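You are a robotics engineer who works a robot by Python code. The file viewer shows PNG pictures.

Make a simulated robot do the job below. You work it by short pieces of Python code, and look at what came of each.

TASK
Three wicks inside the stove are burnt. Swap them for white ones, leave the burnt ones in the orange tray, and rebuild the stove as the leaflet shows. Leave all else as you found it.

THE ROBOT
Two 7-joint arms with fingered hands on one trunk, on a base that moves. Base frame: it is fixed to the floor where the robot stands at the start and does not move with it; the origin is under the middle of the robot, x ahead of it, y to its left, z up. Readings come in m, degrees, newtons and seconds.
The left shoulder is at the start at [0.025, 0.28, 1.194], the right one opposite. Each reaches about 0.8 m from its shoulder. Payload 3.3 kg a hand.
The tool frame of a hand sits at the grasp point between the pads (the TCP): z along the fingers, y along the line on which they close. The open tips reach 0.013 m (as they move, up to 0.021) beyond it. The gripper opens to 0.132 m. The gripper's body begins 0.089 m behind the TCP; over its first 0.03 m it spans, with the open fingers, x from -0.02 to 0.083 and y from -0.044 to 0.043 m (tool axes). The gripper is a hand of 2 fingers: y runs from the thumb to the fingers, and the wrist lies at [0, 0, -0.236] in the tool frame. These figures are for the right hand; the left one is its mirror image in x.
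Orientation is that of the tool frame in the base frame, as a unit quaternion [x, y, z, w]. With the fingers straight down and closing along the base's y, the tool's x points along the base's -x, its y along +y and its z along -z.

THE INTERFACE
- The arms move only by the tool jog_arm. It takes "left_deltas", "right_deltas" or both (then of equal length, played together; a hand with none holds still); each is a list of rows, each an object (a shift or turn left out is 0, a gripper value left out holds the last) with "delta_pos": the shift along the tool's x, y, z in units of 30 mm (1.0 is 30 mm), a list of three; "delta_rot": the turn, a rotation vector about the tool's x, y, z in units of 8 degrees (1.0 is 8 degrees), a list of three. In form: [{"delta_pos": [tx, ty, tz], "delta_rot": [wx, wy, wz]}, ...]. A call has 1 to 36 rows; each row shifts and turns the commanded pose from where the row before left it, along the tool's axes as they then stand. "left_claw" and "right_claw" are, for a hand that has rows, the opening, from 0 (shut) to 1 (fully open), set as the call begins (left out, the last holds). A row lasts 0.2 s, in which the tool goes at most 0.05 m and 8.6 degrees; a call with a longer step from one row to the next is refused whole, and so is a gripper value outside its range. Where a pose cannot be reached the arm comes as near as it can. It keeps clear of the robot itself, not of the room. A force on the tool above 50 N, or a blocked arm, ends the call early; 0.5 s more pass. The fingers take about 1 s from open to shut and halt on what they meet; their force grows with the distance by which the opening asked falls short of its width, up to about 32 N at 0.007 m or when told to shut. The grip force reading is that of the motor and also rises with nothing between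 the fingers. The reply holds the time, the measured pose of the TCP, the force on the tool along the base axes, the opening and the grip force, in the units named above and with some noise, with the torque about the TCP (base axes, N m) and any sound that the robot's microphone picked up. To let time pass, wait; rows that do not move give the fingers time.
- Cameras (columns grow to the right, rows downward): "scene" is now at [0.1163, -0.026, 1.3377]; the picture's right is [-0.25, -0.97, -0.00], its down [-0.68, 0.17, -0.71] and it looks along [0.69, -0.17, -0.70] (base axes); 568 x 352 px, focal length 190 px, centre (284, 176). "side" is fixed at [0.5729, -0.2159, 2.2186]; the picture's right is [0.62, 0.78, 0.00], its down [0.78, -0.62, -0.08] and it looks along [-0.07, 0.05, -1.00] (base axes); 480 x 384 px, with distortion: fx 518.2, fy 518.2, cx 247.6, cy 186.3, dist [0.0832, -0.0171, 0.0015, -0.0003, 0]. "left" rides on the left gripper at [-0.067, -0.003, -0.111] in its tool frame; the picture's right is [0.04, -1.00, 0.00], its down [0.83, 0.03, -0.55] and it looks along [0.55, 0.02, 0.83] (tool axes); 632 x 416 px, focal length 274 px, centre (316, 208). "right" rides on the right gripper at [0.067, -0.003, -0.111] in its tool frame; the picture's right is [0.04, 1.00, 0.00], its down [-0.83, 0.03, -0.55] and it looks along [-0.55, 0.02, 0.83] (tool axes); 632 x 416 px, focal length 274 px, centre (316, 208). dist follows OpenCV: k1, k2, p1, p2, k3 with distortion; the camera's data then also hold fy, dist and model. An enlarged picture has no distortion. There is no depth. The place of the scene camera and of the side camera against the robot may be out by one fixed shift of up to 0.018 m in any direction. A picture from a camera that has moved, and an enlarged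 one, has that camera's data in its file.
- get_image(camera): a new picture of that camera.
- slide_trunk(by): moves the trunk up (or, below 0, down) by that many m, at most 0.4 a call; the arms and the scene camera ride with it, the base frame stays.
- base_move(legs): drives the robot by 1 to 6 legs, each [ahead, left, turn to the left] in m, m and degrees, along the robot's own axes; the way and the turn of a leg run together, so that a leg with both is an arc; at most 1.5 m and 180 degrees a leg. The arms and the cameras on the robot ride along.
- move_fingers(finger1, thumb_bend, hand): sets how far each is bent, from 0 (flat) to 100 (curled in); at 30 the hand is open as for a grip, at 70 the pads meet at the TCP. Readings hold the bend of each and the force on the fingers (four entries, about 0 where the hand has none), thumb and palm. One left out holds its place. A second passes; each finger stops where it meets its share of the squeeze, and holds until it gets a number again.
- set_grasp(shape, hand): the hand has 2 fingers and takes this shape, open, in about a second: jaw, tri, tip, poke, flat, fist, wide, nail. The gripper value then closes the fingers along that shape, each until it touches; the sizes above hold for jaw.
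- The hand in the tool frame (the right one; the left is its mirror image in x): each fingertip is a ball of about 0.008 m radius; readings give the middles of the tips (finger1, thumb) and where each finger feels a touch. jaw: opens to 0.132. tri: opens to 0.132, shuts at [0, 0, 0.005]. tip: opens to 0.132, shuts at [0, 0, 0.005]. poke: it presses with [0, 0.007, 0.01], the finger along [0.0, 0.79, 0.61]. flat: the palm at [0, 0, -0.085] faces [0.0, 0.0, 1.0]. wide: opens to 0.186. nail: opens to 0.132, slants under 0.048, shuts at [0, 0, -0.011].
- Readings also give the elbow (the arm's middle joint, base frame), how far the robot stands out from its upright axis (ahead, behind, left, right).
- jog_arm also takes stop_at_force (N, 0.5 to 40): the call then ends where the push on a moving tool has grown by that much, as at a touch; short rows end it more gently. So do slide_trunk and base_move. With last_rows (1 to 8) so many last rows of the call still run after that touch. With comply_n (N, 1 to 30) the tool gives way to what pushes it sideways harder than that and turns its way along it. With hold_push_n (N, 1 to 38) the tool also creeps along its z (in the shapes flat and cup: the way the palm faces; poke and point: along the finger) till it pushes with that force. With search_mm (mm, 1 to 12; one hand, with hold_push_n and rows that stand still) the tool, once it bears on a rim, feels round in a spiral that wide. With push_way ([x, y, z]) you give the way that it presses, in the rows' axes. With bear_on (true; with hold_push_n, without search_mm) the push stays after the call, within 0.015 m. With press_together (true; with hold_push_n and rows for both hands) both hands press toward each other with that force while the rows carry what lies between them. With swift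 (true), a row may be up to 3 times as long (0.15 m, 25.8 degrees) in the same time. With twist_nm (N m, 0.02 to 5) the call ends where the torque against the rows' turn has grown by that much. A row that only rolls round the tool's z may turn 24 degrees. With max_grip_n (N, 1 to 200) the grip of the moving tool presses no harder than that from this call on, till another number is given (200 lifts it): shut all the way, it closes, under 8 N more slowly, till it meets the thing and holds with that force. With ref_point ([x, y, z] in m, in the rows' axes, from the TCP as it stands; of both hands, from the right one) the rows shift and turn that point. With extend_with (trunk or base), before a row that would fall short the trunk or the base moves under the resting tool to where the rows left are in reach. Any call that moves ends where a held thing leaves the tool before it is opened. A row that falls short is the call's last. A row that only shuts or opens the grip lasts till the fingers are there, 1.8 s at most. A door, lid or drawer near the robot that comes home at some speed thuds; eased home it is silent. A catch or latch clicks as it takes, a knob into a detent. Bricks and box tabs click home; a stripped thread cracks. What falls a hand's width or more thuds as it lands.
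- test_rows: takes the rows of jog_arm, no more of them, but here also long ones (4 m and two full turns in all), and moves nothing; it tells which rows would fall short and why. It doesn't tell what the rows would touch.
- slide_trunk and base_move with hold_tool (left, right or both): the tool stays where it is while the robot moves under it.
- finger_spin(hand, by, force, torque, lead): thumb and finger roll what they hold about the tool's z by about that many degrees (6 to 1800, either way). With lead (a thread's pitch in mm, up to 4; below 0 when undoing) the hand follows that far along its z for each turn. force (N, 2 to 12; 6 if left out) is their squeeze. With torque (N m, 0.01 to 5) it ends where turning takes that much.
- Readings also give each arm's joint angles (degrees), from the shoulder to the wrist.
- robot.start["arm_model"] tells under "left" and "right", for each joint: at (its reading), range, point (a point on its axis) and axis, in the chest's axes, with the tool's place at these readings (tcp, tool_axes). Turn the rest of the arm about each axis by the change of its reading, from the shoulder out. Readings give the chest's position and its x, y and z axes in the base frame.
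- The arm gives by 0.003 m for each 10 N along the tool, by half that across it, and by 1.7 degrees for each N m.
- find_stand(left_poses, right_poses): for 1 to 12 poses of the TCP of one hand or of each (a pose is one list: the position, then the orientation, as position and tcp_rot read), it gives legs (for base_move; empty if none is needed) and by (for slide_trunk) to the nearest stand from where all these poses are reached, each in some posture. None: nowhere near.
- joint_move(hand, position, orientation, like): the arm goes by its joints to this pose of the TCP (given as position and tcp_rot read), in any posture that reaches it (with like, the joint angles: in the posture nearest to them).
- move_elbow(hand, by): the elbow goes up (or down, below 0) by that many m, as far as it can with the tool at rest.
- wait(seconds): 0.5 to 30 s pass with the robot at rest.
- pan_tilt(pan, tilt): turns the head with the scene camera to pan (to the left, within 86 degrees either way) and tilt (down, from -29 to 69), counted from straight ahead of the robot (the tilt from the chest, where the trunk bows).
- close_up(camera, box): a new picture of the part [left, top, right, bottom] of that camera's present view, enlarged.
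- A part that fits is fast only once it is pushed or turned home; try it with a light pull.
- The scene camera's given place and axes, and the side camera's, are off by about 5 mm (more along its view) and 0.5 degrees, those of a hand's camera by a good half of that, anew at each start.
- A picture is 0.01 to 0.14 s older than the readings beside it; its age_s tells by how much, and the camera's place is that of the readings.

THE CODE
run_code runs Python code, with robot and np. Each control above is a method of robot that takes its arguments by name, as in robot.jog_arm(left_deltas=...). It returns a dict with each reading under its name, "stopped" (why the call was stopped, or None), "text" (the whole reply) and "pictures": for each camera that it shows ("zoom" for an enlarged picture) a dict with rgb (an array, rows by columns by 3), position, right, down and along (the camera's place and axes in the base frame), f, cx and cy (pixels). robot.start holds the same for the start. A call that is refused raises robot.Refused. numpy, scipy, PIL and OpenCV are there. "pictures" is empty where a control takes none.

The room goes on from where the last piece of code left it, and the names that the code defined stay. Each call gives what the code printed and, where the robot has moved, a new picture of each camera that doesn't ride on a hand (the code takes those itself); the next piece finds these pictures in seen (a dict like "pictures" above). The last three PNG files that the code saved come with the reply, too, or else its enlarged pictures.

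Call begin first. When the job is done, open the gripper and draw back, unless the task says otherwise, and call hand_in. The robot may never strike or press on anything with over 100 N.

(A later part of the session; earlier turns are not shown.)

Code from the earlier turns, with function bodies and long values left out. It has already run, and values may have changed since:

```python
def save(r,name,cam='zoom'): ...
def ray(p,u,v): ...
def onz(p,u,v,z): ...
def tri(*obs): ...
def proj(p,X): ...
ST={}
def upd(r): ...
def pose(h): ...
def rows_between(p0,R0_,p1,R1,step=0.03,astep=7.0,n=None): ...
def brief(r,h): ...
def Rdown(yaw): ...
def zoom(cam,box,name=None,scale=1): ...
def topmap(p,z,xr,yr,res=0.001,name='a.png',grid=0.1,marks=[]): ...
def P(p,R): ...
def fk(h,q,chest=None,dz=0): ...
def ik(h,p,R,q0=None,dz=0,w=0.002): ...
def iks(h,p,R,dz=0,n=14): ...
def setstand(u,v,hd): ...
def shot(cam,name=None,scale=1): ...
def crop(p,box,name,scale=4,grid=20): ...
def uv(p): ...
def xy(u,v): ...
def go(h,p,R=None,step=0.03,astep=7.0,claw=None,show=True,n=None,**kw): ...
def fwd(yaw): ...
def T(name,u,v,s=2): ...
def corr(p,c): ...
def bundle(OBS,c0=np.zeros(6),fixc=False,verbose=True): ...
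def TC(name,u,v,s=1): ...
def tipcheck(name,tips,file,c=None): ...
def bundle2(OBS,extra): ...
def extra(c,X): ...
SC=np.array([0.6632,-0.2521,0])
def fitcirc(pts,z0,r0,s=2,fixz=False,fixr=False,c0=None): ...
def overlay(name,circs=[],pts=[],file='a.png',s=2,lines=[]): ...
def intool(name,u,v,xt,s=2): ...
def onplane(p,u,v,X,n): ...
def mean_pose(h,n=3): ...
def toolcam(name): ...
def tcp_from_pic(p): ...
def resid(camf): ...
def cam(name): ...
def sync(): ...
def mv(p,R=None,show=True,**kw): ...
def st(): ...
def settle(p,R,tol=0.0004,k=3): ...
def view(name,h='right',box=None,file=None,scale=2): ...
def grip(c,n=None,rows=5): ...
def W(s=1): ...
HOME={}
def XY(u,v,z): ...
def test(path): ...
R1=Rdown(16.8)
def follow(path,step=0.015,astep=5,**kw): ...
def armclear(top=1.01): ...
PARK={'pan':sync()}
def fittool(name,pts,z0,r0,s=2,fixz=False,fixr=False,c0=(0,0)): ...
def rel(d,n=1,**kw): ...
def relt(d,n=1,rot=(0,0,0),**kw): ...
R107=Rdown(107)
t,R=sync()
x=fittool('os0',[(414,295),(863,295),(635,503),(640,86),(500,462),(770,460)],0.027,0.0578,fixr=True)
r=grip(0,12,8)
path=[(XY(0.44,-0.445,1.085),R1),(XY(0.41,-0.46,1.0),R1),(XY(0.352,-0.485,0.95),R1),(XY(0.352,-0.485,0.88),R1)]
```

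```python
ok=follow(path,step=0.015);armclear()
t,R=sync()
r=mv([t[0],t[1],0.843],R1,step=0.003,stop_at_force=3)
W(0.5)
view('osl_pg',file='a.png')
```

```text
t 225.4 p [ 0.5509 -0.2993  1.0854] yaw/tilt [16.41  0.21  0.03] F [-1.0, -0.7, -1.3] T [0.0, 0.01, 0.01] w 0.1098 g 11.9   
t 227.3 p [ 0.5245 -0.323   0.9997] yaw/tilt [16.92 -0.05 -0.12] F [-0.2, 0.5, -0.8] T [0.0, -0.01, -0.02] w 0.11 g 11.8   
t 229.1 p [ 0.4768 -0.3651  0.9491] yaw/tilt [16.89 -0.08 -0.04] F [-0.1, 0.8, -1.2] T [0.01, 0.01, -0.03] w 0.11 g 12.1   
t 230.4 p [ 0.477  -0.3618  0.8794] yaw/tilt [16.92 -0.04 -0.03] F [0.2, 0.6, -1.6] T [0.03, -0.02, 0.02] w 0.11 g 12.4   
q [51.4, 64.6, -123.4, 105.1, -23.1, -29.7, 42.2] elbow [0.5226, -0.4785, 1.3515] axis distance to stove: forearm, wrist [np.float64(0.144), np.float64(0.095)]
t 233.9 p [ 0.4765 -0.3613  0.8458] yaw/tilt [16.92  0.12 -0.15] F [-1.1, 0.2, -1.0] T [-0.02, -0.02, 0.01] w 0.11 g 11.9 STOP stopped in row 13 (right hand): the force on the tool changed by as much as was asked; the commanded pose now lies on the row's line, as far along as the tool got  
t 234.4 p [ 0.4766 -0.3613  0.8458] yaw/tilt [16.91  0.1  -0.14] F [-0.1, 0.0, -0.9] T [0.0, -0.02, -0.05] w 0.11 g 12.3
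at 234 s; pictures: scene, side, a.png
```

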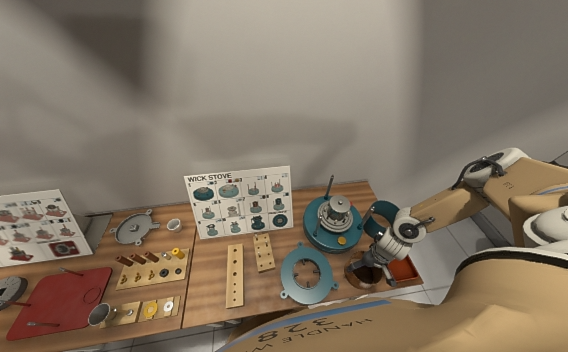

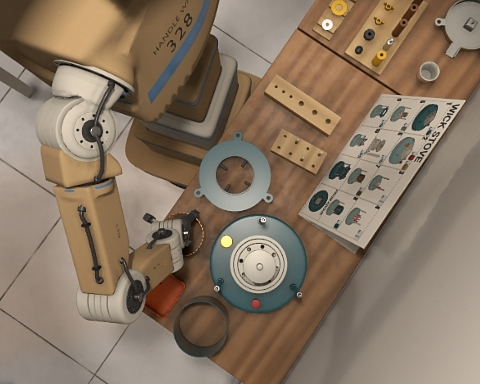

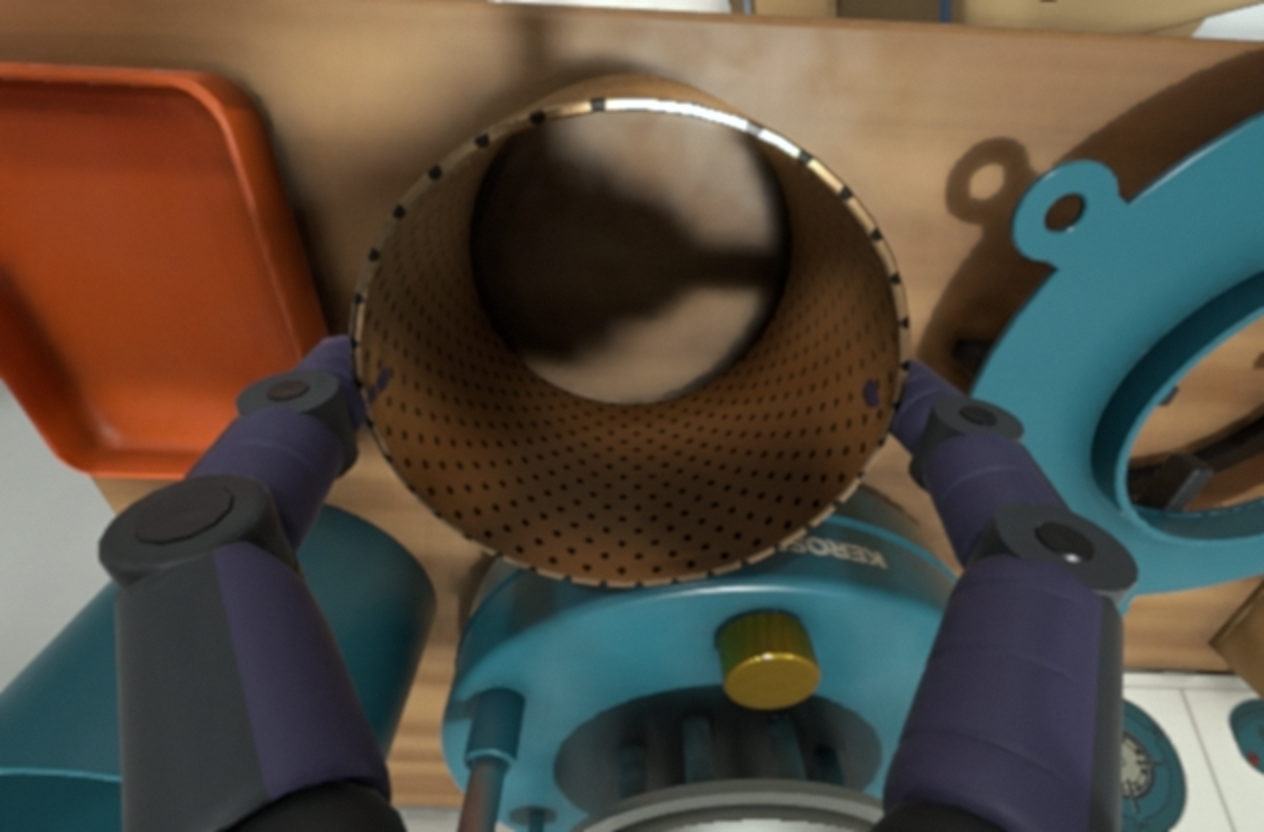

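```python
rel([0,0,-0.0007])
PARK['osl']=sync()
grip(1.0,None,5)
view('osl_p')
t,R=sync()
mv(t+[0,0,0.04],R1,step=0.01)
view('osl_p2')
FRUP=[(XY(0.352,-0.485,0.95),R1),(XY(0.41,-0.46,1.0),R1),(XY(0.45,-0.445,1.05),R1)]
follow(FRUP,step=0.03)
mv(SC+[0,0,1.03],R1,claw=0.27)
mv(SC+[0,0,1.003],R1,step=0.015)
W(0.5);print(ST['right_fingertips'])
view('di0',box=[200,90,432,243],file='a.png')
zoom('scene',[305,170,385,250],'b.png',2)
```

```text
t 234.7 p [ 0.4767 -0.3613  0.8456] yaw/tilt [16.89  0.09 -0.13] F [-1.0, 0.8, 1.8] T [-0.06, -0.03, 0.03] w 0.11 g 11.9   
t 236.5 p [ 0.4767 -0.3615  0.8454] yaw/tilt [16.92  0.1  -0.09] F [0.3, -0.7, -0.1] T [0.01, 0.01, 0.0] w 0.132 g 0.1   
[[0.0, 0.0756, 0.0049], [0.0003, -0.0739, 0.0048]] [0.0, 0.1, 0.1, 0.0, 0.1, 0.0]
t 237.7 p [ 0.4751 -0.362   0.8834] yaw/tilt [16.5  -0.22  0.18] F [-1.0, 0.2, 0.4] T [0.0, -0.04, 0.0] w 0.132 g 0.1   
t 238.7 p [ 0.4771 -0.3641  0.9512] yaw/tilt [16.58 -0.23  0.34] F [-0.4, 0.0, 0.6] T [0.03, -0.02, 0.01] w 0.132 g 0.1   
t 239.8 p [ 0.5272 -0.3203  1.0002] yaw/tilt [17.04  0.44 -0.3 ] F [-0.2, 0.1, -0.8] T [-0.04, 0.01, 0.01] w 0.132 g 0.1   
t 240.8 p [ 0.557  -0.2989  1.0494] yaw/tilt [16.63 -0.02 -0.3 ] F [0.6, -0.5, -0.3] T [0.01, 0.02, 0.01] w 0.132 g 0.0   
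t 242.1 p [ 0.663  -0.2497  1.0315] yaw/tilt [17.26 -0.01  0.29] F [0.1, 0.1, -0.5] T [0.02, 0.01, -0.01] w 0.0663 g 0.2   
t 243.3 p [ 0.6633 -0.2521  1.0014] yaw/tilt [16.63  0.18  0.34] F [-0.1, -0.2, 0.9] T [0.01, 0.01, -0.03] w 0.035 g 0.0   
t 243.8 p [ 0.6633 -0.2521  1.0018] yaw/tilt [16.61  0.07  0.35] F [0.5, -0.1, -0.4] T [-0.03, 0.01, 0.0] w 0.0349 g 0.1   
[[0.0005, 0.0255, 0.0049], [0.0, -0.0254, 0.0047]]
at 244 s; pictures: scene, side, a.png, b.png
```

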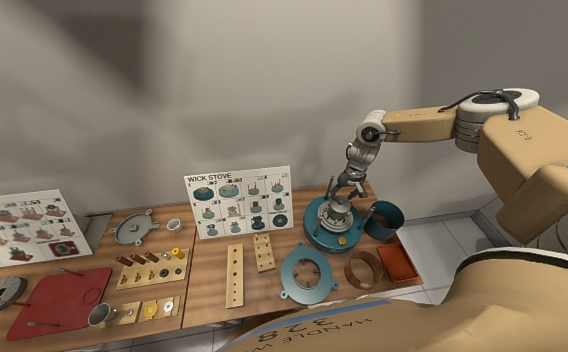

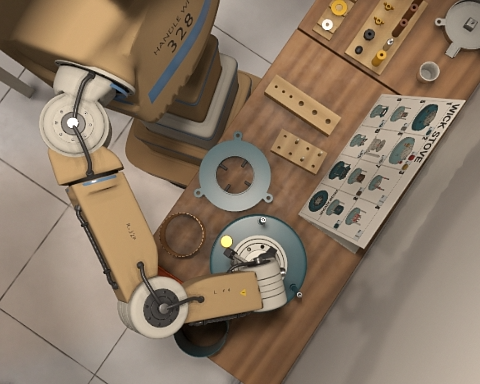

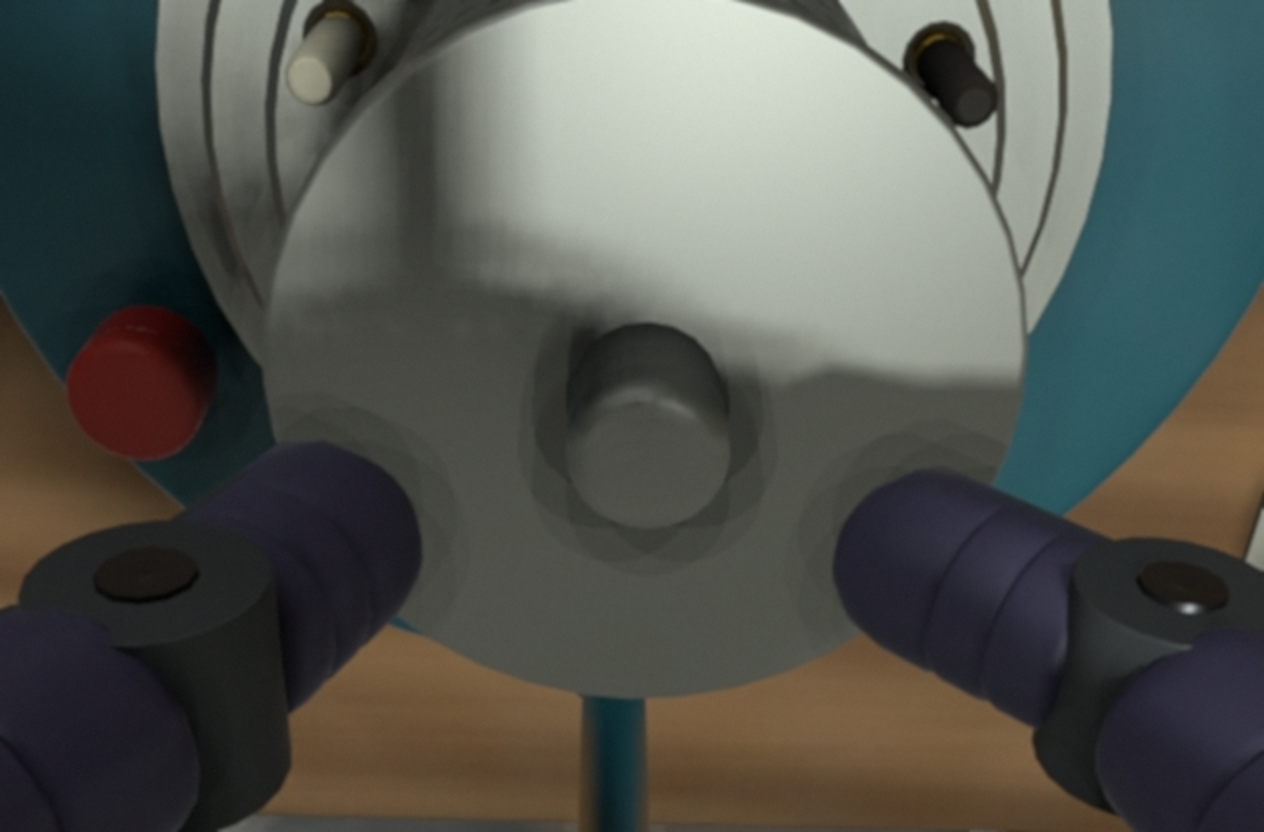

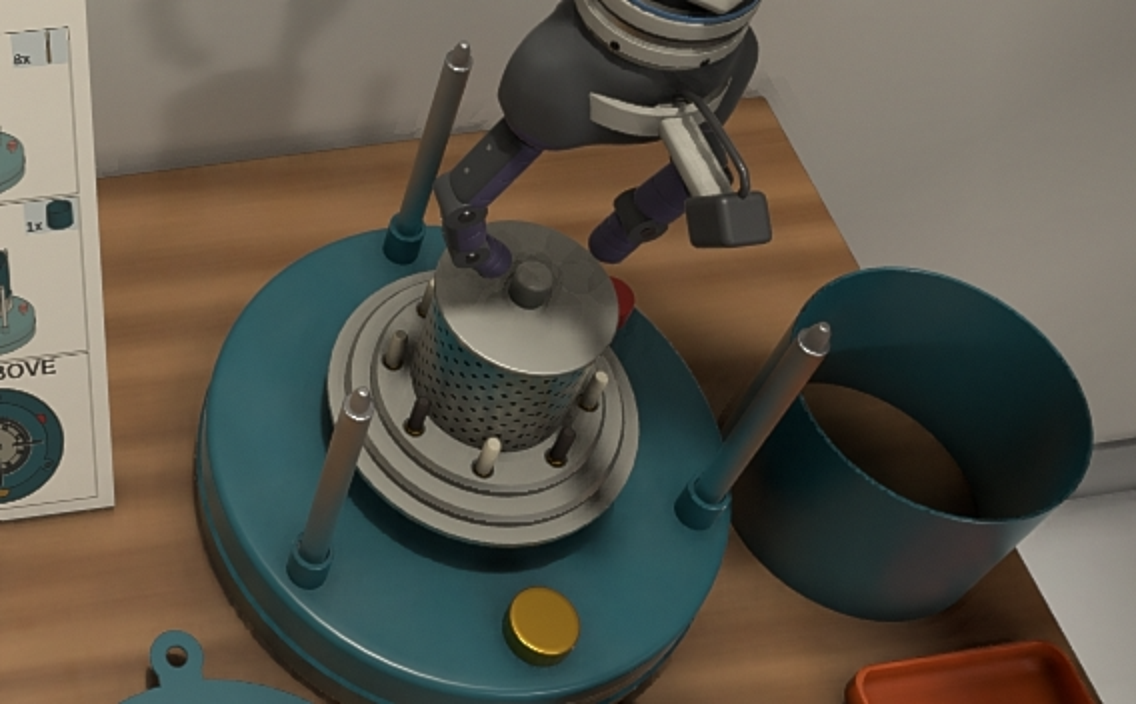

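```python
x=fittool('di0',[(263,360),(1028,345),(640,698),(420,55),(870,45),(450,655),(850,638)],0.037,0.0395,fixr=True)
k=fittool('di0',[(566,450),(731,452),(648,528)],0.023,0.0075,fixz=True)
relt([x[0],x[1],0],1)
relt([0,0,x[2]-0.0142],8,stop_at_force=2.5)
W(0.5);print(ST.get('right_touch'))
view('di1',box=[200,90,432,243],file='a.png')
```

```text
tool c [-0.      0.0022  0.0385] r 0.0395 rms mm 0.32 world [ 0.6626 -0.2498  0.9633]
tool c [0.0002 0.0024 0.023 ] r 0.0079 rms mm 0.00 world [ 0.6623 -0.2498  0.9788]
t 244.4 p [ 0.662  -0.2501  1.002 ] yaw/tilt [16.67 -0.14  0.21] F [0.0, 0.4, 0.0] T [0.0, -0.03, -0.01] w 0.0349 g 0.0   
t 246.5 p [ 0.663  -0.2505  0.9763] yaw/tilt [16.71 -0.11  0.34] F [0.8, 0.6, 0.6] T [-0.02, -0.01, 0.02] w 0.0349 g 0.0   
t 247.0 p [ 0.6629 -0.2507  0.9763] yaw/tilt [16.69 -0.1   0.33] F [0.6, 0.3, -0.4] T [0.04, 0.0, 0.01] w 0.0349 g 0.1   
[[0.0008, 0.0579, 0.0051], [-0.0006, -0.0589, 0.0019]]
at 247 s; pictures: scene, side, a.png
```

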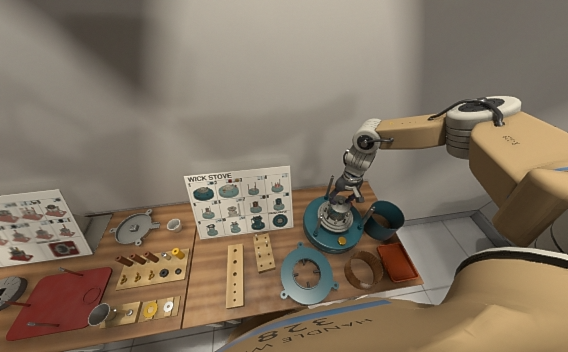

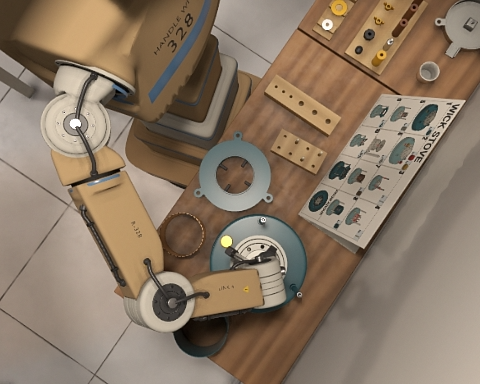

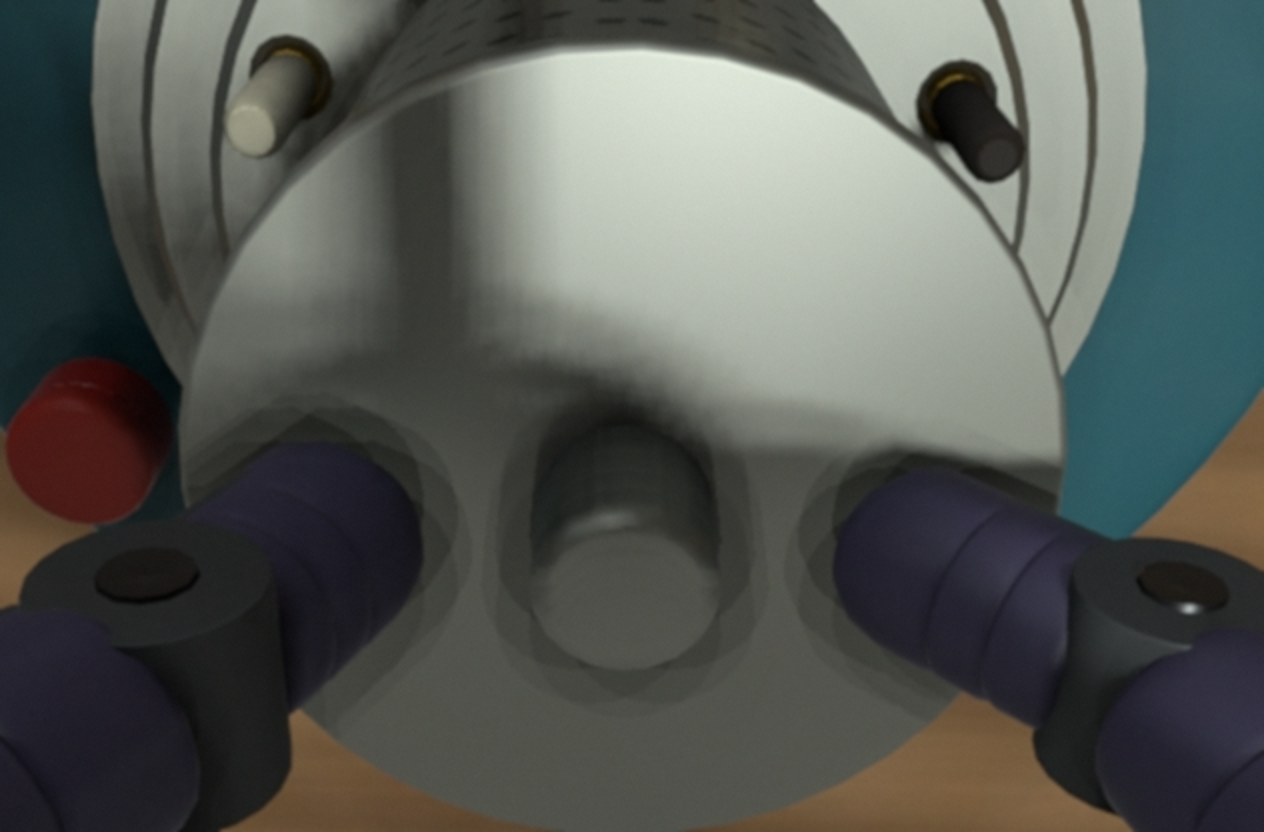

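```python
def upd(r):
    for k in ('right_touch','right_mean force'): ST.pop(k,None)
    for k,v in r.items():
        if k not in('pictures','text'): ST[k]=v
    for l in r['text'].split('\n'):
        if any(w in l.lower() for w in ('sound','thud','click','microphone','heard','left the')): print('!!',l)
    return r
r=grip(0,12,6);print(r.get('right_touch'),r['right_bend'])
HOME['disc']=sync();view('disc_g')
rel([0,0,0.03],12,stop_at_force=6)
W(0.5);print(ST.get('right_touch'),ST['right_finger forces'])
view('disc_l',file='a.png')
zoom('scene',[305,170,385,250],'b.png',2)
```

```text
t 249.6 p [ 0.663  -0.2508  0.976 ] yaw/tilt [16.69 -0.09  0.34] F [0.8, -0.5, -0.4] T [0.03, 0.01, 0.0] w 0.0129 g 12.0   
[[0.0005, 0.0133, 0.0044], [0.0001, -0.0128, 0.0044]] [10.2, 0.0, 0.0, 0.1, 10.5, 0.1]
[[-0.0012, 0.0094, 0.0051], [-0.0005, -0.007, 0.0049]] [66.0, 67.0]
t 252.5 p [ 0.6631 -0.2516  1.0093] yaw/tilt [16.66 -0.01  0.32] F [-0.1, 0.2, -0.7] T [0.02, -0.01, 0.02] w 0.0129 g 12.2   
t 253.0 p [ 0.6632 -0.2517  1.0093] yaw/tilt [16.65 -0.01  0.32] F [-0.5, 0.3, -0.6] T [0.0, 0.04, 0.01] w 0.0129 g 11.9   
[[-0.0003, 0.0086, 0.0053], [0.0005, -0.0071, 0.0037]] [10.2, 0.1, 0.0, 0.0, 10.5, 0.1]
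at 253 s; pictures: scene, side, a.png, b.png
```

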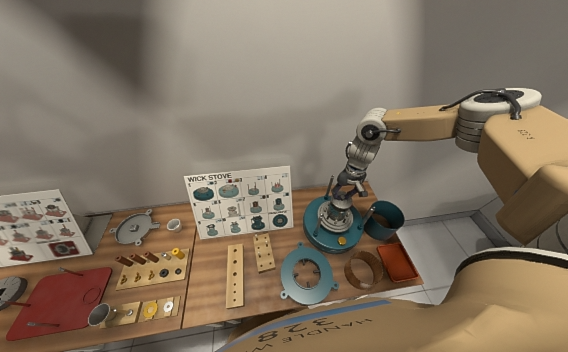

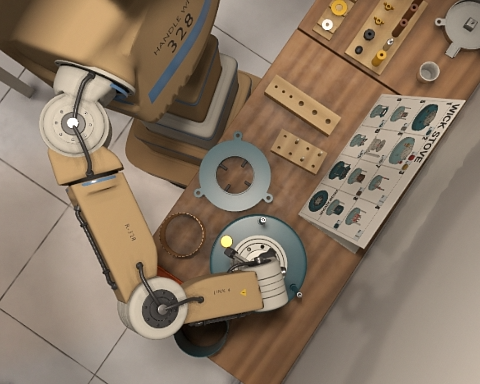

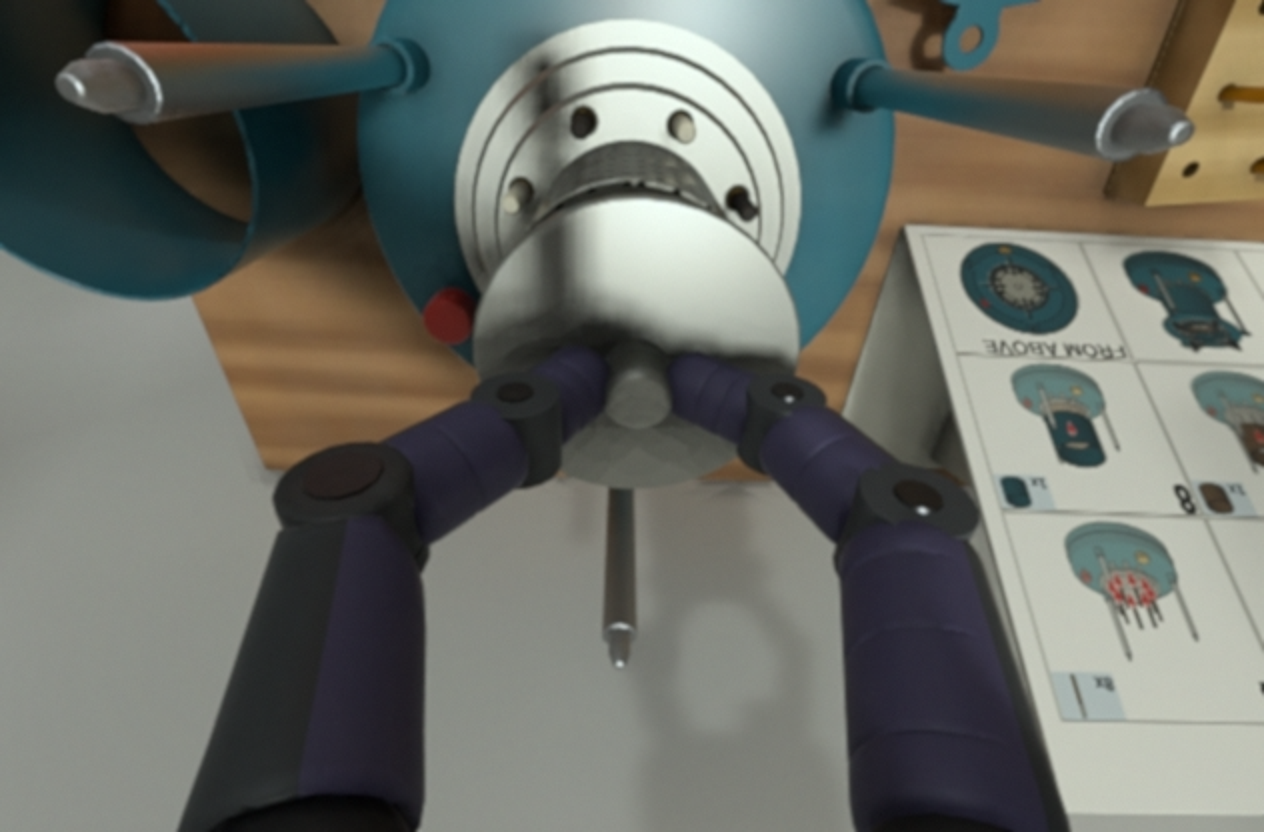

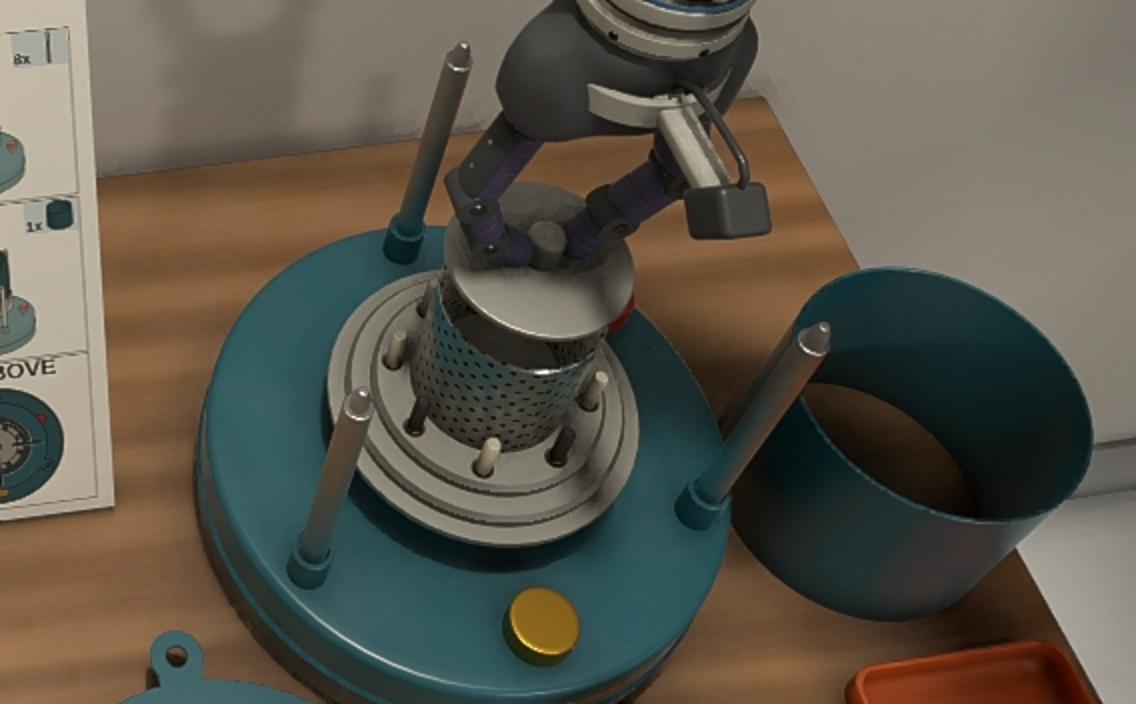

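```python
p=cam('plate_p2')
print('leaflet',uv(onz(p,635/2,605/2,0.7625)),uv(onz(p,1264/2,625/2,0.7625)),'block',uv(onz(p,846/2,585/2,0.7625)),uv(onz(p,905/2,356/2,0.7625)),'ear',uv(onz(p,618/2,531/2,0.797)))
path=[(SC+[0,0,1.05],R1),(XY(0.525,-0.207,1.05),R1)]
ok=follow(path,step=0.02)
r=upd(robot.slide_trunk(by=-0.17));sync();st()
mv(XY(0.527,-0.207,0.82),R1,step=0.015);armclear()
view('x1',file='a.png')
```

```text
leaflet [ 0.579 -0.257] [0.583 0.121] block [ 0.557 -0.139] [ 0.414 -0.152] ear [ 0.485 -0.269]
t 253.9 p [ 0.6625 -0.2524  1.0484] yaw/tilt [16.71  0.04 -0.22] F [-0.1, 0.1, -0.3] T [0.01, 0.01, -0.01] w 0.0129 g 12.0   
t 257.4 p [ 0.5628 -0.0467  1.0503] yaw/tilt [16.73 -0.42  0.07] F [0.3, -0.1, -1.0] T [-0.02, -0.01, -0.01] w 0.0129 g 11.8   
t 260.1 p [ 0.5623 -0.0469  0.8817] yaw/tilt [16.84 -0.18 -0.  ] F [-0.1, -0.4, -1.0] T [0.0, -0.01, 0.03] w 0.0126 g 12.2   
t 261.4 p [ 0.5651 -0.0464  0.8191] yaw/tilt [16.82 -0.05 -0.21] F [0.7, -0.4, -0.2] T [0.0, 0.0, 0.03] w 0.0125 g 11.8   
q [73.0, 19.1, -100.0, 76.7, -70.9, -12.7, 72.9] elbow [0.5612, -0.2342, 1.1953] axis distance to stove: forearm, wrist [np.float64(0.104), np.float64(0.104)]
at 261 s; pictures: scene, side, a.png
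```

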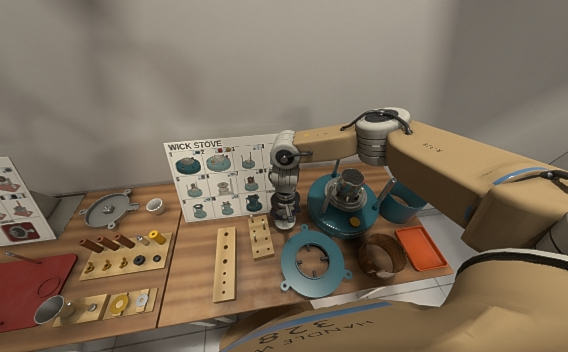

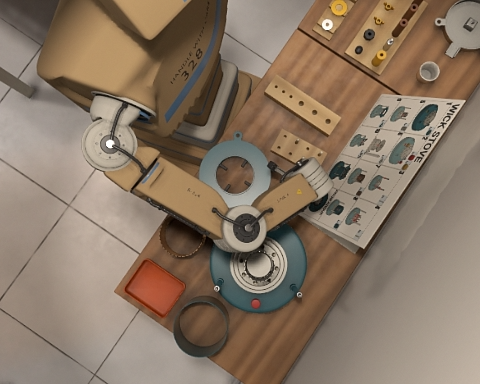

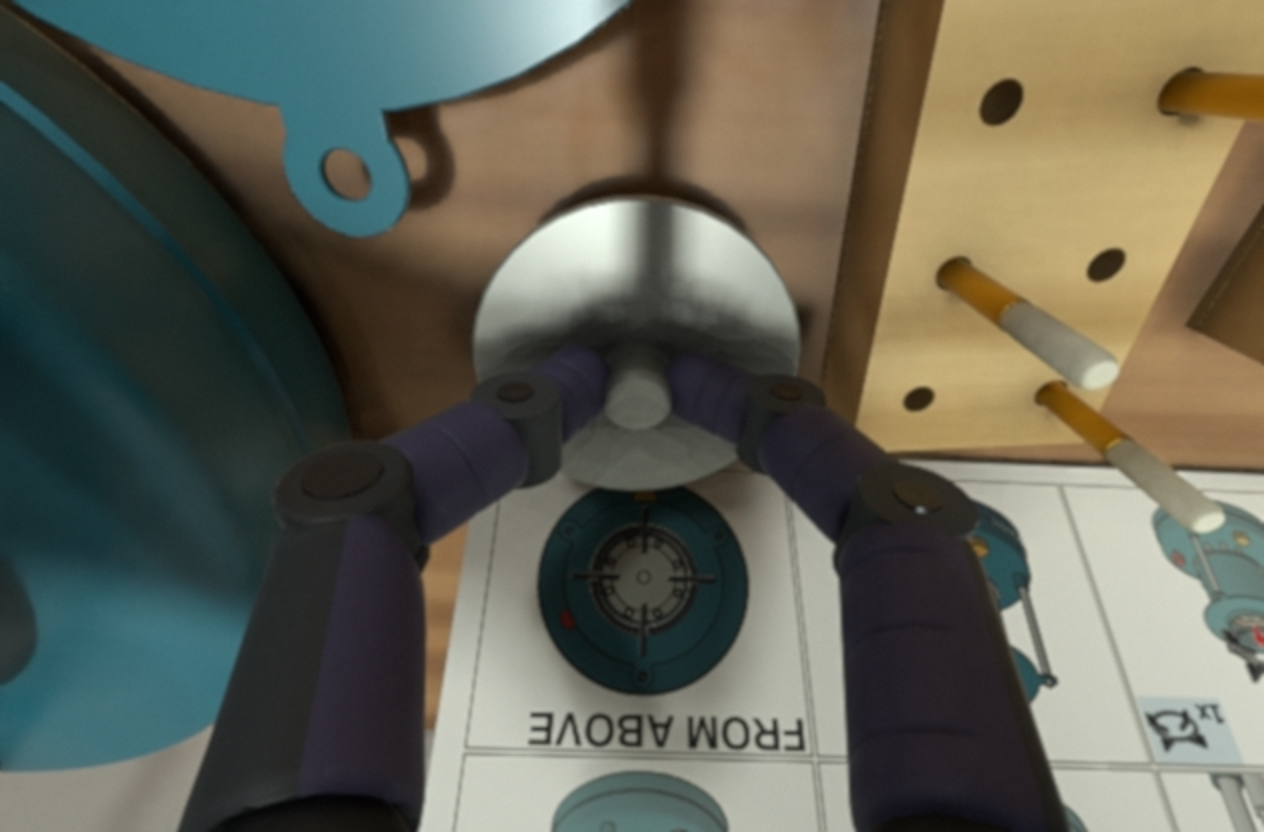

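```python
r=mv(XY(0.525,-0.208,0.797),R1,step=0.006,stop_at_force=3)
if not r['stopped']: r=mv(XY(0.525,-0.208,0.772),R1,step=0.002,stop_at_force=2.5)
W(0.5);armclear()
view('disc_pg',file='a.png')
```

```text
t 262.8 p [ 0.5611 -0.0494  0.7979] yaw/tilt [16.79 -0.04 -0.12] F [-0.9, 0.7, -0.2] T [0.0, 0.0, 0.01] w 0.0125 g 12.2   
t 265.1 p [ 0.5616 -0.048   0.7836] yaw/tilt [16.81 -0.13  0.36] F [0.4, 0.6, -0.5] T [-0.03, -0.03, 0.06] w 0.0125 g 12.4 STOP stopped in row 9 (right hand): the force on the tool changed by as much as was asked; the commanded pose now lies on the row's line, as far along as the tool got  
t 265.6 p [ 0.5617 -0.0481  0.7837] yaw/tilt [16.79 -0.13  0.36] F [-0.1, 0.7, -0.3] T [0.0, 0.02, 0.0] w 0.0125 g 11.8   
q [68.9, 17.8, -101.6, 71.1, -65.6, -13.7, 68.4] elbow [0.5506, -0.2323, 1.1732] axis distance to stove: forearm, wrist [np.float64(0.081), np.float64(0.102)]
at 266 s; pictures: scene, side, a.png
```

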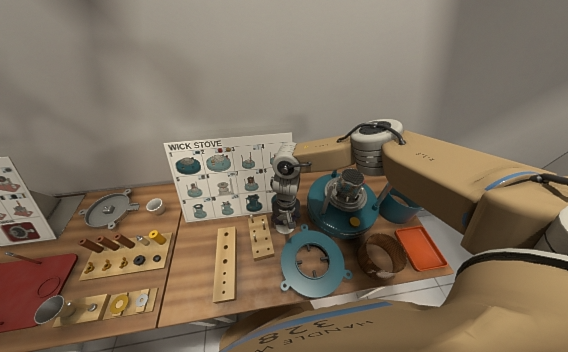

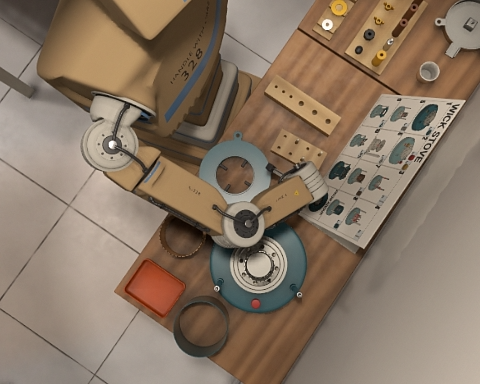

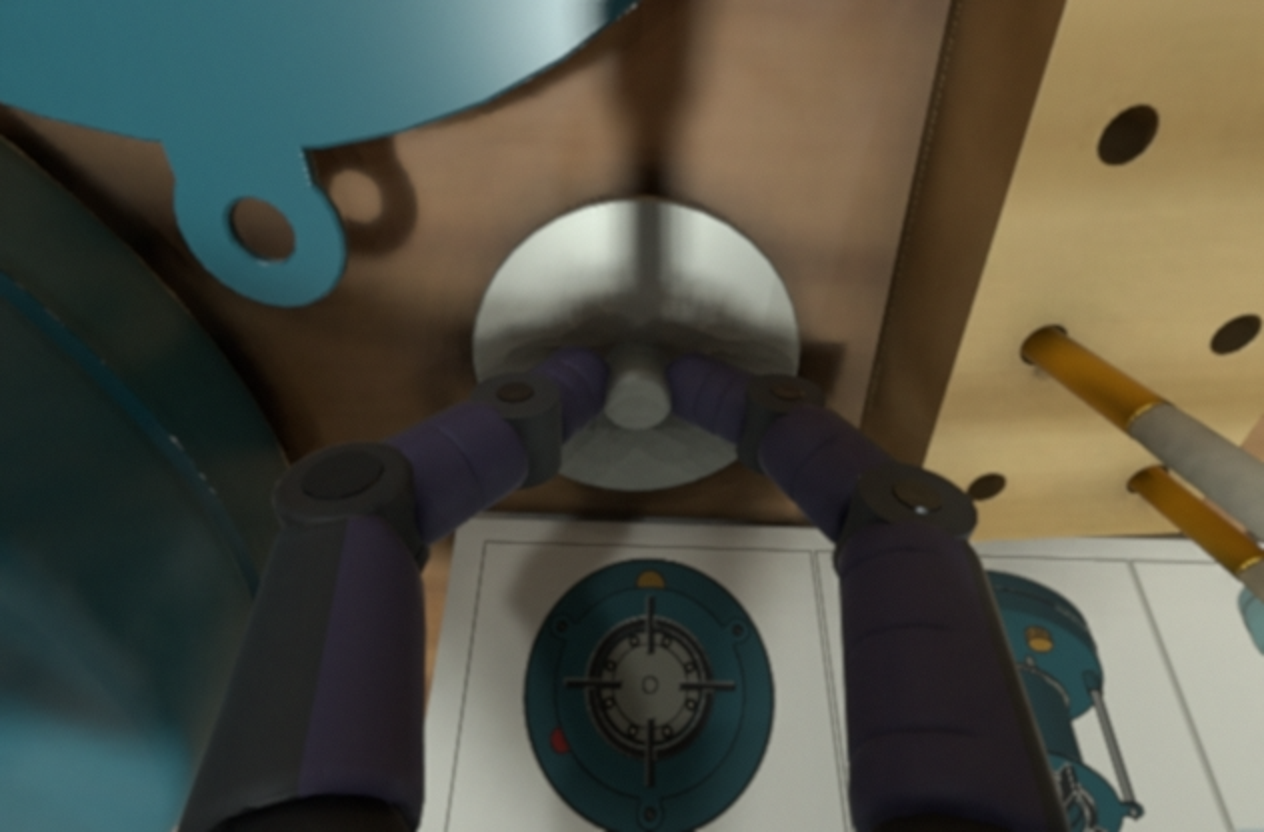

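```python
PARK['disc']=sync()
grip(0.24,None,5)
view('disc_p',box=[200,90,432,243])
t,R=sync()
mv(t+[0,0,0.03],R1,step=0.008)
view('disc_p2',box=[200,90,432,243],file='b.png')
mv([t[0]-0.01,t[1],1.05],R1)
mv(SC+[0,0,1.04],R1,claw=0.75)
mv(SC+[0,0,0.99],R1,step=0.015)
W(0.5)
view('is0',box=[200,50,432,243],file='a.png')
```

```text
t 267.7 p [ 0.5615 -0.0481  0.784 ] yaw/tilt [16.79 -0.15  0.37] F [-0.4, -0.3, 2.9] T [-0.05, -0.01, -0.01] w 0.0318 g 0.0   
[[0.0002, 0.0248, 0.0053], [0.0001, -0.0249, 0.005]] [0.1, 0.1, 0.0, 0.0, 2.0, 0.0]
t 268.9 p [ 0.562  -0.0474  0.8143] yaw/tilt [16.82  0.47 -0.05] F [0.5, -0.4, -0.7] T [-0.01, 0.01, -0.02] w 0.0299 g 0.0   
t 271.0 p [ 0.5516 -0.0488  1.0499] yaw/tilt [16.92 -0.12  0.17] F [0.2, -0.4, 0.6] T [0.03, 0.0, 0.01] w 0.0299 g 0.1   
t 273.1 p [ 0.6627 -0.2554  1.0414] yaw/tilt [16.94  0.07  0.35] F [-0.1, 0.6, -0.7] T [-0.05, 0.02, 0.0] w 0.0958 g 0.1   
t 275.1 p [ 0.6644 -0.2499  0.9909] yaw/tilt [16.58 -0.12 -0.3 ] F [-0.1, 0.4, 0.3] T [0.0, -0.05, 0.0] w 0.0958 g 0.0   
t 275.6 p [ 0.6644 -0.2497  0.991 ] yaw/tilt [16.61 -0.12 -0.29] F [-0.3, 0.0, -1.1] T [-0.02, 0.02, -0.01] w 0.0958 g 0.0
at 276 s; pictures: scene, side, b.png, a.png
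```

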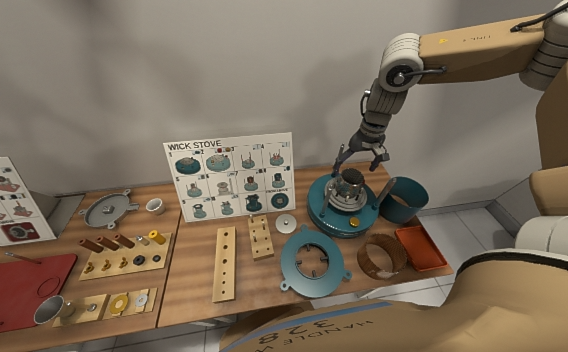

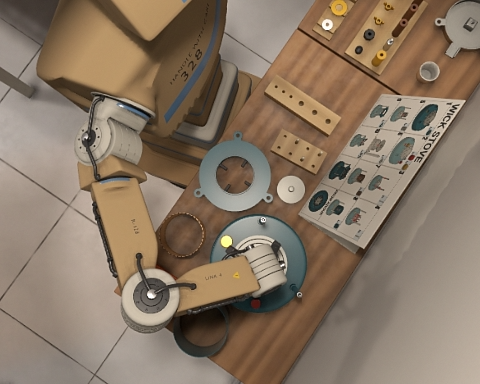

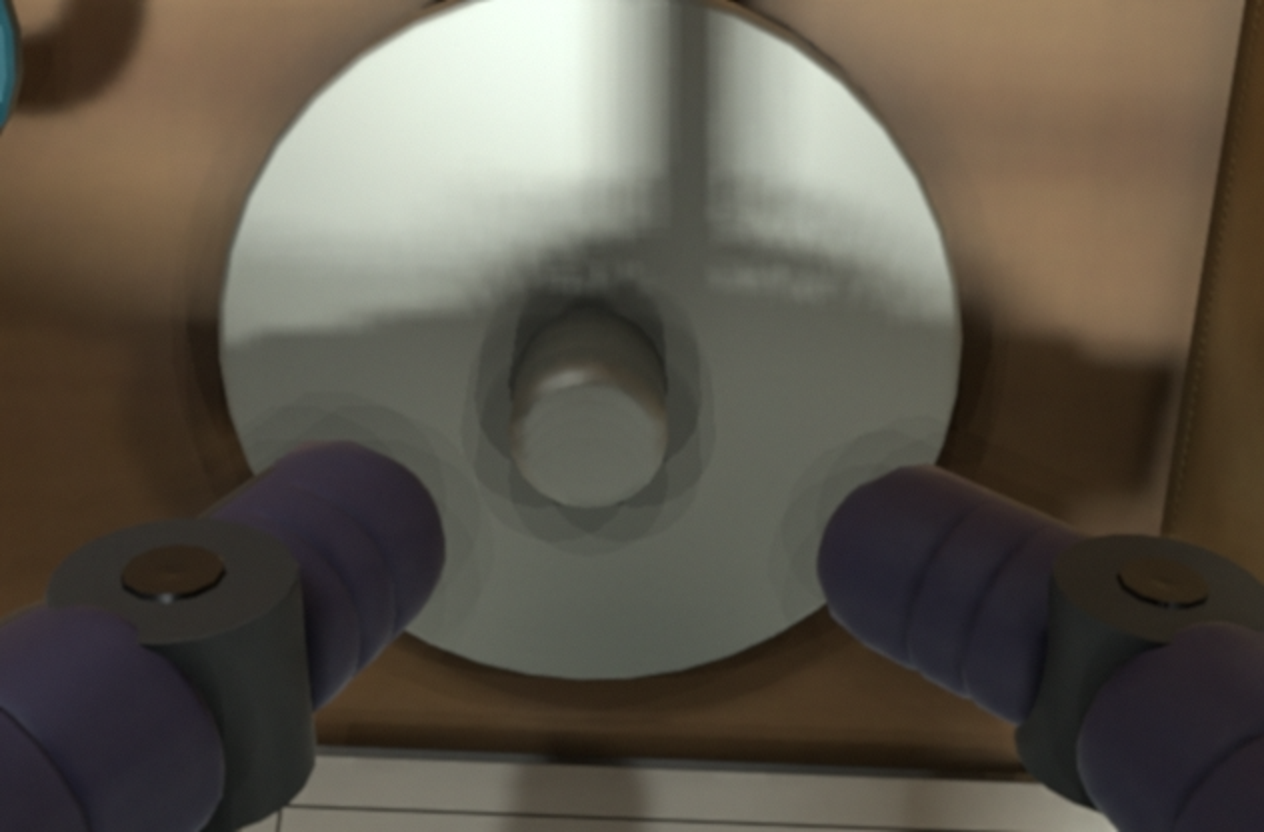

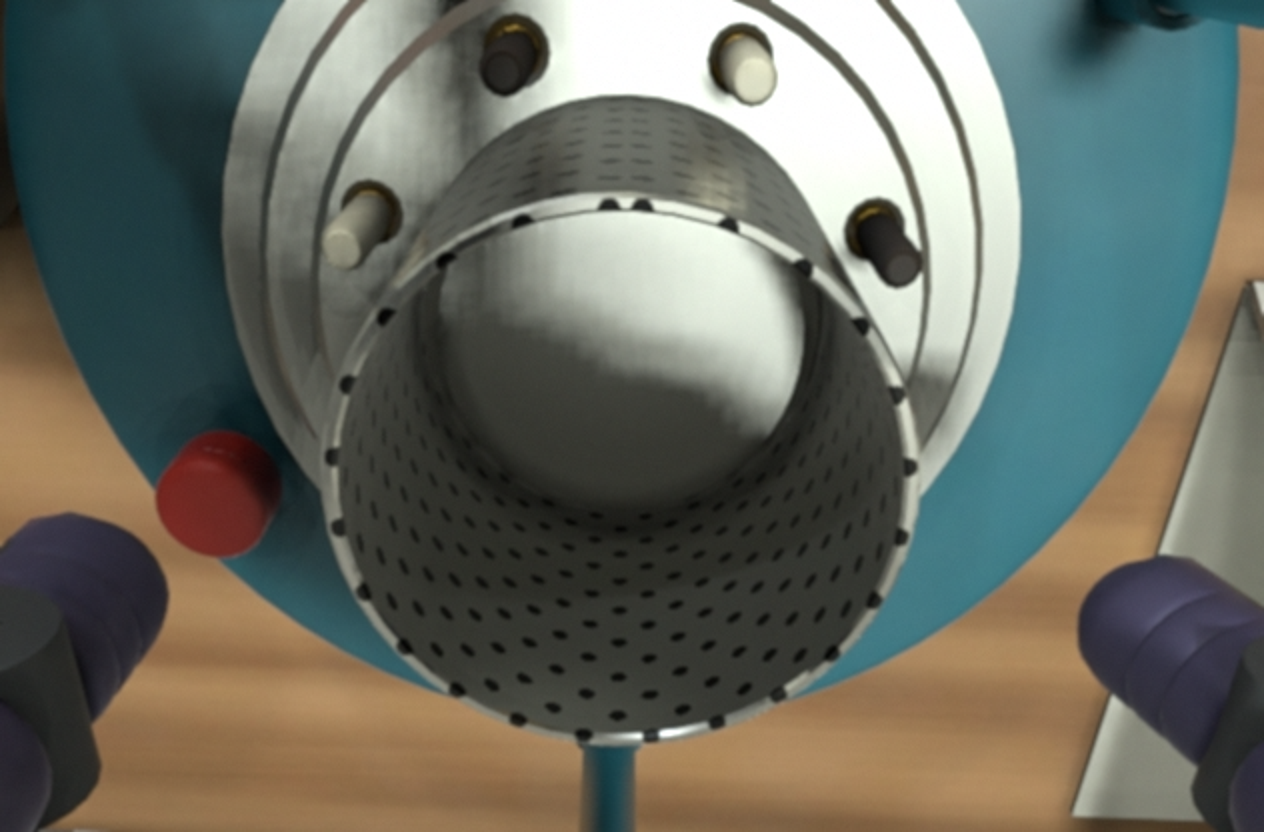

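```python
pts=[(322,480),(921,480),(615,746),(625,193),(420,670),(820,680),(410,280),(830,280)]
x=fittool('is0',pts,0.991-0.9615,0.037,fixz=True)
relt([x[0],x[1],0],1)
relt([0,0,x[2]+0.007],9,stop_at_force=3)
W(0.5)
view('is1',box=[200,50,432,263],file='a.png')
```

```text
tool c [ 0.0003 -0.0003  0.0295] r 0.0368 rms mm 0.27 world [ 0.6643 -0.2502  0.9615]
t 275.8 p [ 0.6644 -0.2497  0.991 ] yaw/tilt [16.61 -0.12 -0.29] F [0.1, -0.3, -0.6] T [0.0, 0.0, 0.02] w 0.0958 g 0.0   
t 278.1 p [ 0.6622 -0.2508  0.9539] yaw/tilt [16.46 -0.05 -0.32] F [-0.5, 0.5, -0.6] T [-0.02, 0.02, -0.02] w 0.0958 g 0.0   
t 278.6 p [ 0.6622 -0.2501  0.9528] yaw/tilt [16.6  -0.18 -0.27] F [-0.3, 0.1, -0.4] T [-0.03, -0.01, 0.03] w 0.0958 g 0.2
at 279 s; pictures: scene, side, a.png
```

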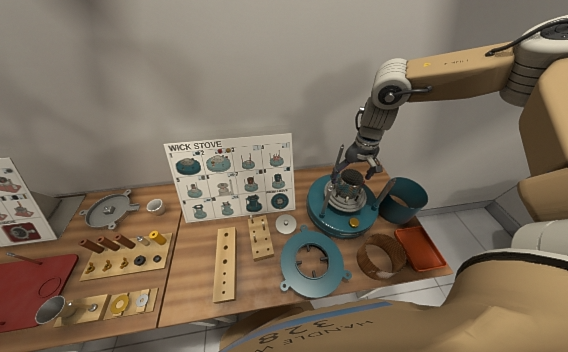

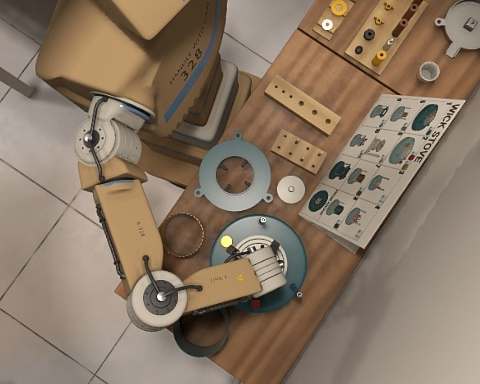

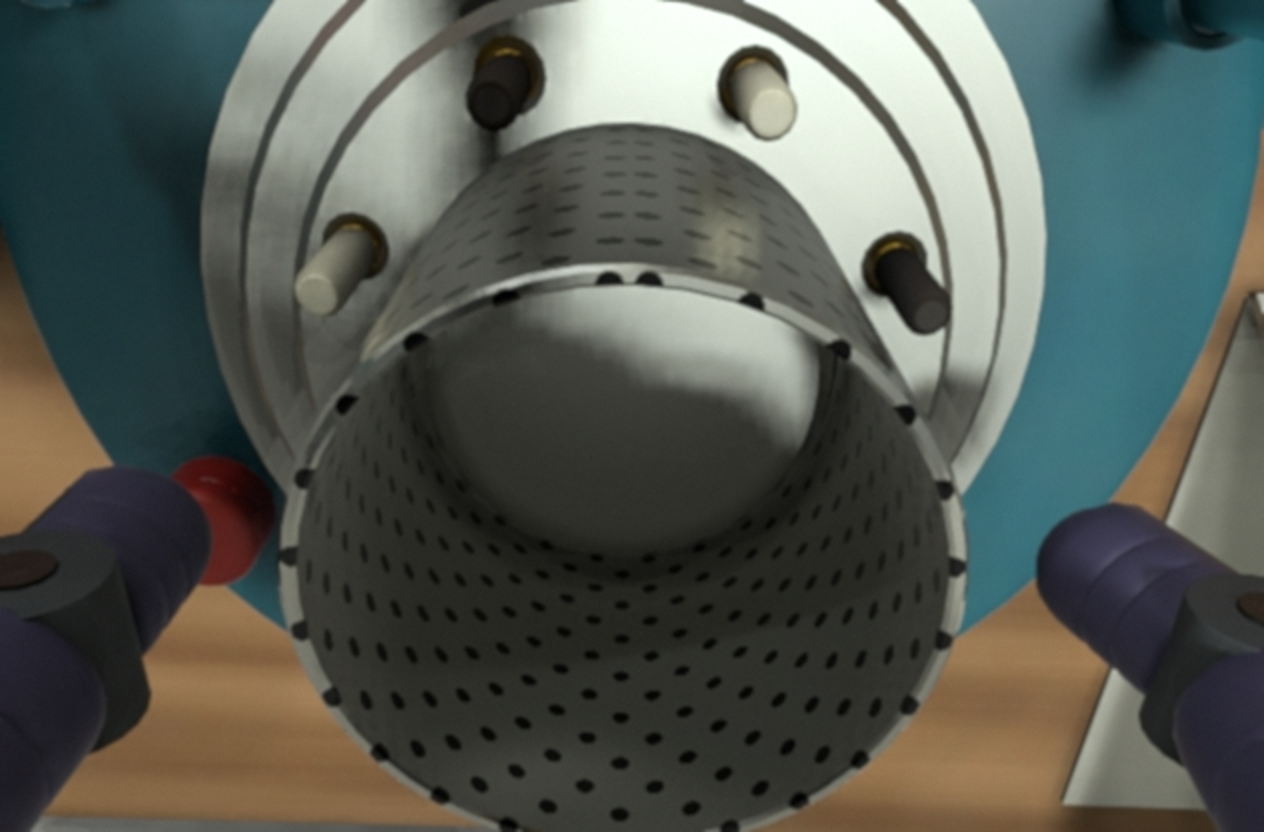

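```python
r=grip(0,10,6);print(r.get('right_touch'),r['right_bend'])
HOME['isl']=sync();view('isl_g',box=[200,50,432,263])
rel([0,0,0.036],12,stop_at_force=4)
W(0.5);print(ST.get('right_touch'),ST['right_finger forces'])
view('isl_l',box=[200,50,432,263],file='a.png')
t,R=sync()
path=[([t[0],t[1],1.09],R1),(XY(0.45,-0.2,1.08),R1),(XY(0.42,-0.14,0.95),R1),(XY(0.34,-0.088,0.93),Rdown(45)),(XY(0.34,-0.088,0.85),Rdown(45))]
test(path)
```

```text
t 281.2 p [ 0.6621 -0.25    0.9528] yaw/tilt [16.6  -0.18 -0.27] F [0.1, 0.0, -0.1] T [-0.05, 0.02, -0.01] w 0.0685 g 10.2   
[[0.0001, 0.04, 0.0052], [0.0, -0.0455, 0.0056]] [9.6, 0.0, 0.0, 0.0, 9.3, 0.1]
[[0.001, 0.0346, 0.0052], [-0.0006, -0.0397, 0.005]] [51.0, 48.0]
t 284.1 p [ 0.6626 -0.2492  0.9879] yaw/tilt [16.43  0.07 -0.57] F [-1.3, 0.1, -0.7] T [-0.01, 0.02, 0.02] w 0.0685 g 10.3   
t 284.6 p [ 0.6627 -0.2493  0.988 ] yaw/tilt [16.43  0.1  -0.59] F [-0.1, 0.0, -0.2] T [0.02, 0.03, 0.01] w 0.0685 g 9.7   
[[0.0004, 0.0335, 0.0049], [-0.0006, -0.0401, 0.0051]] [9.4, 0.1, 0.0, 0.0, 9.5, 0.0]
19 every row is in reach
right fingertips at the last pose, as now bent (base frame): [[0.323, 0.041, 0.843], [0.383, -0.019, 0.844]]
at 285 s; pictures: scene, side, a.png
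```

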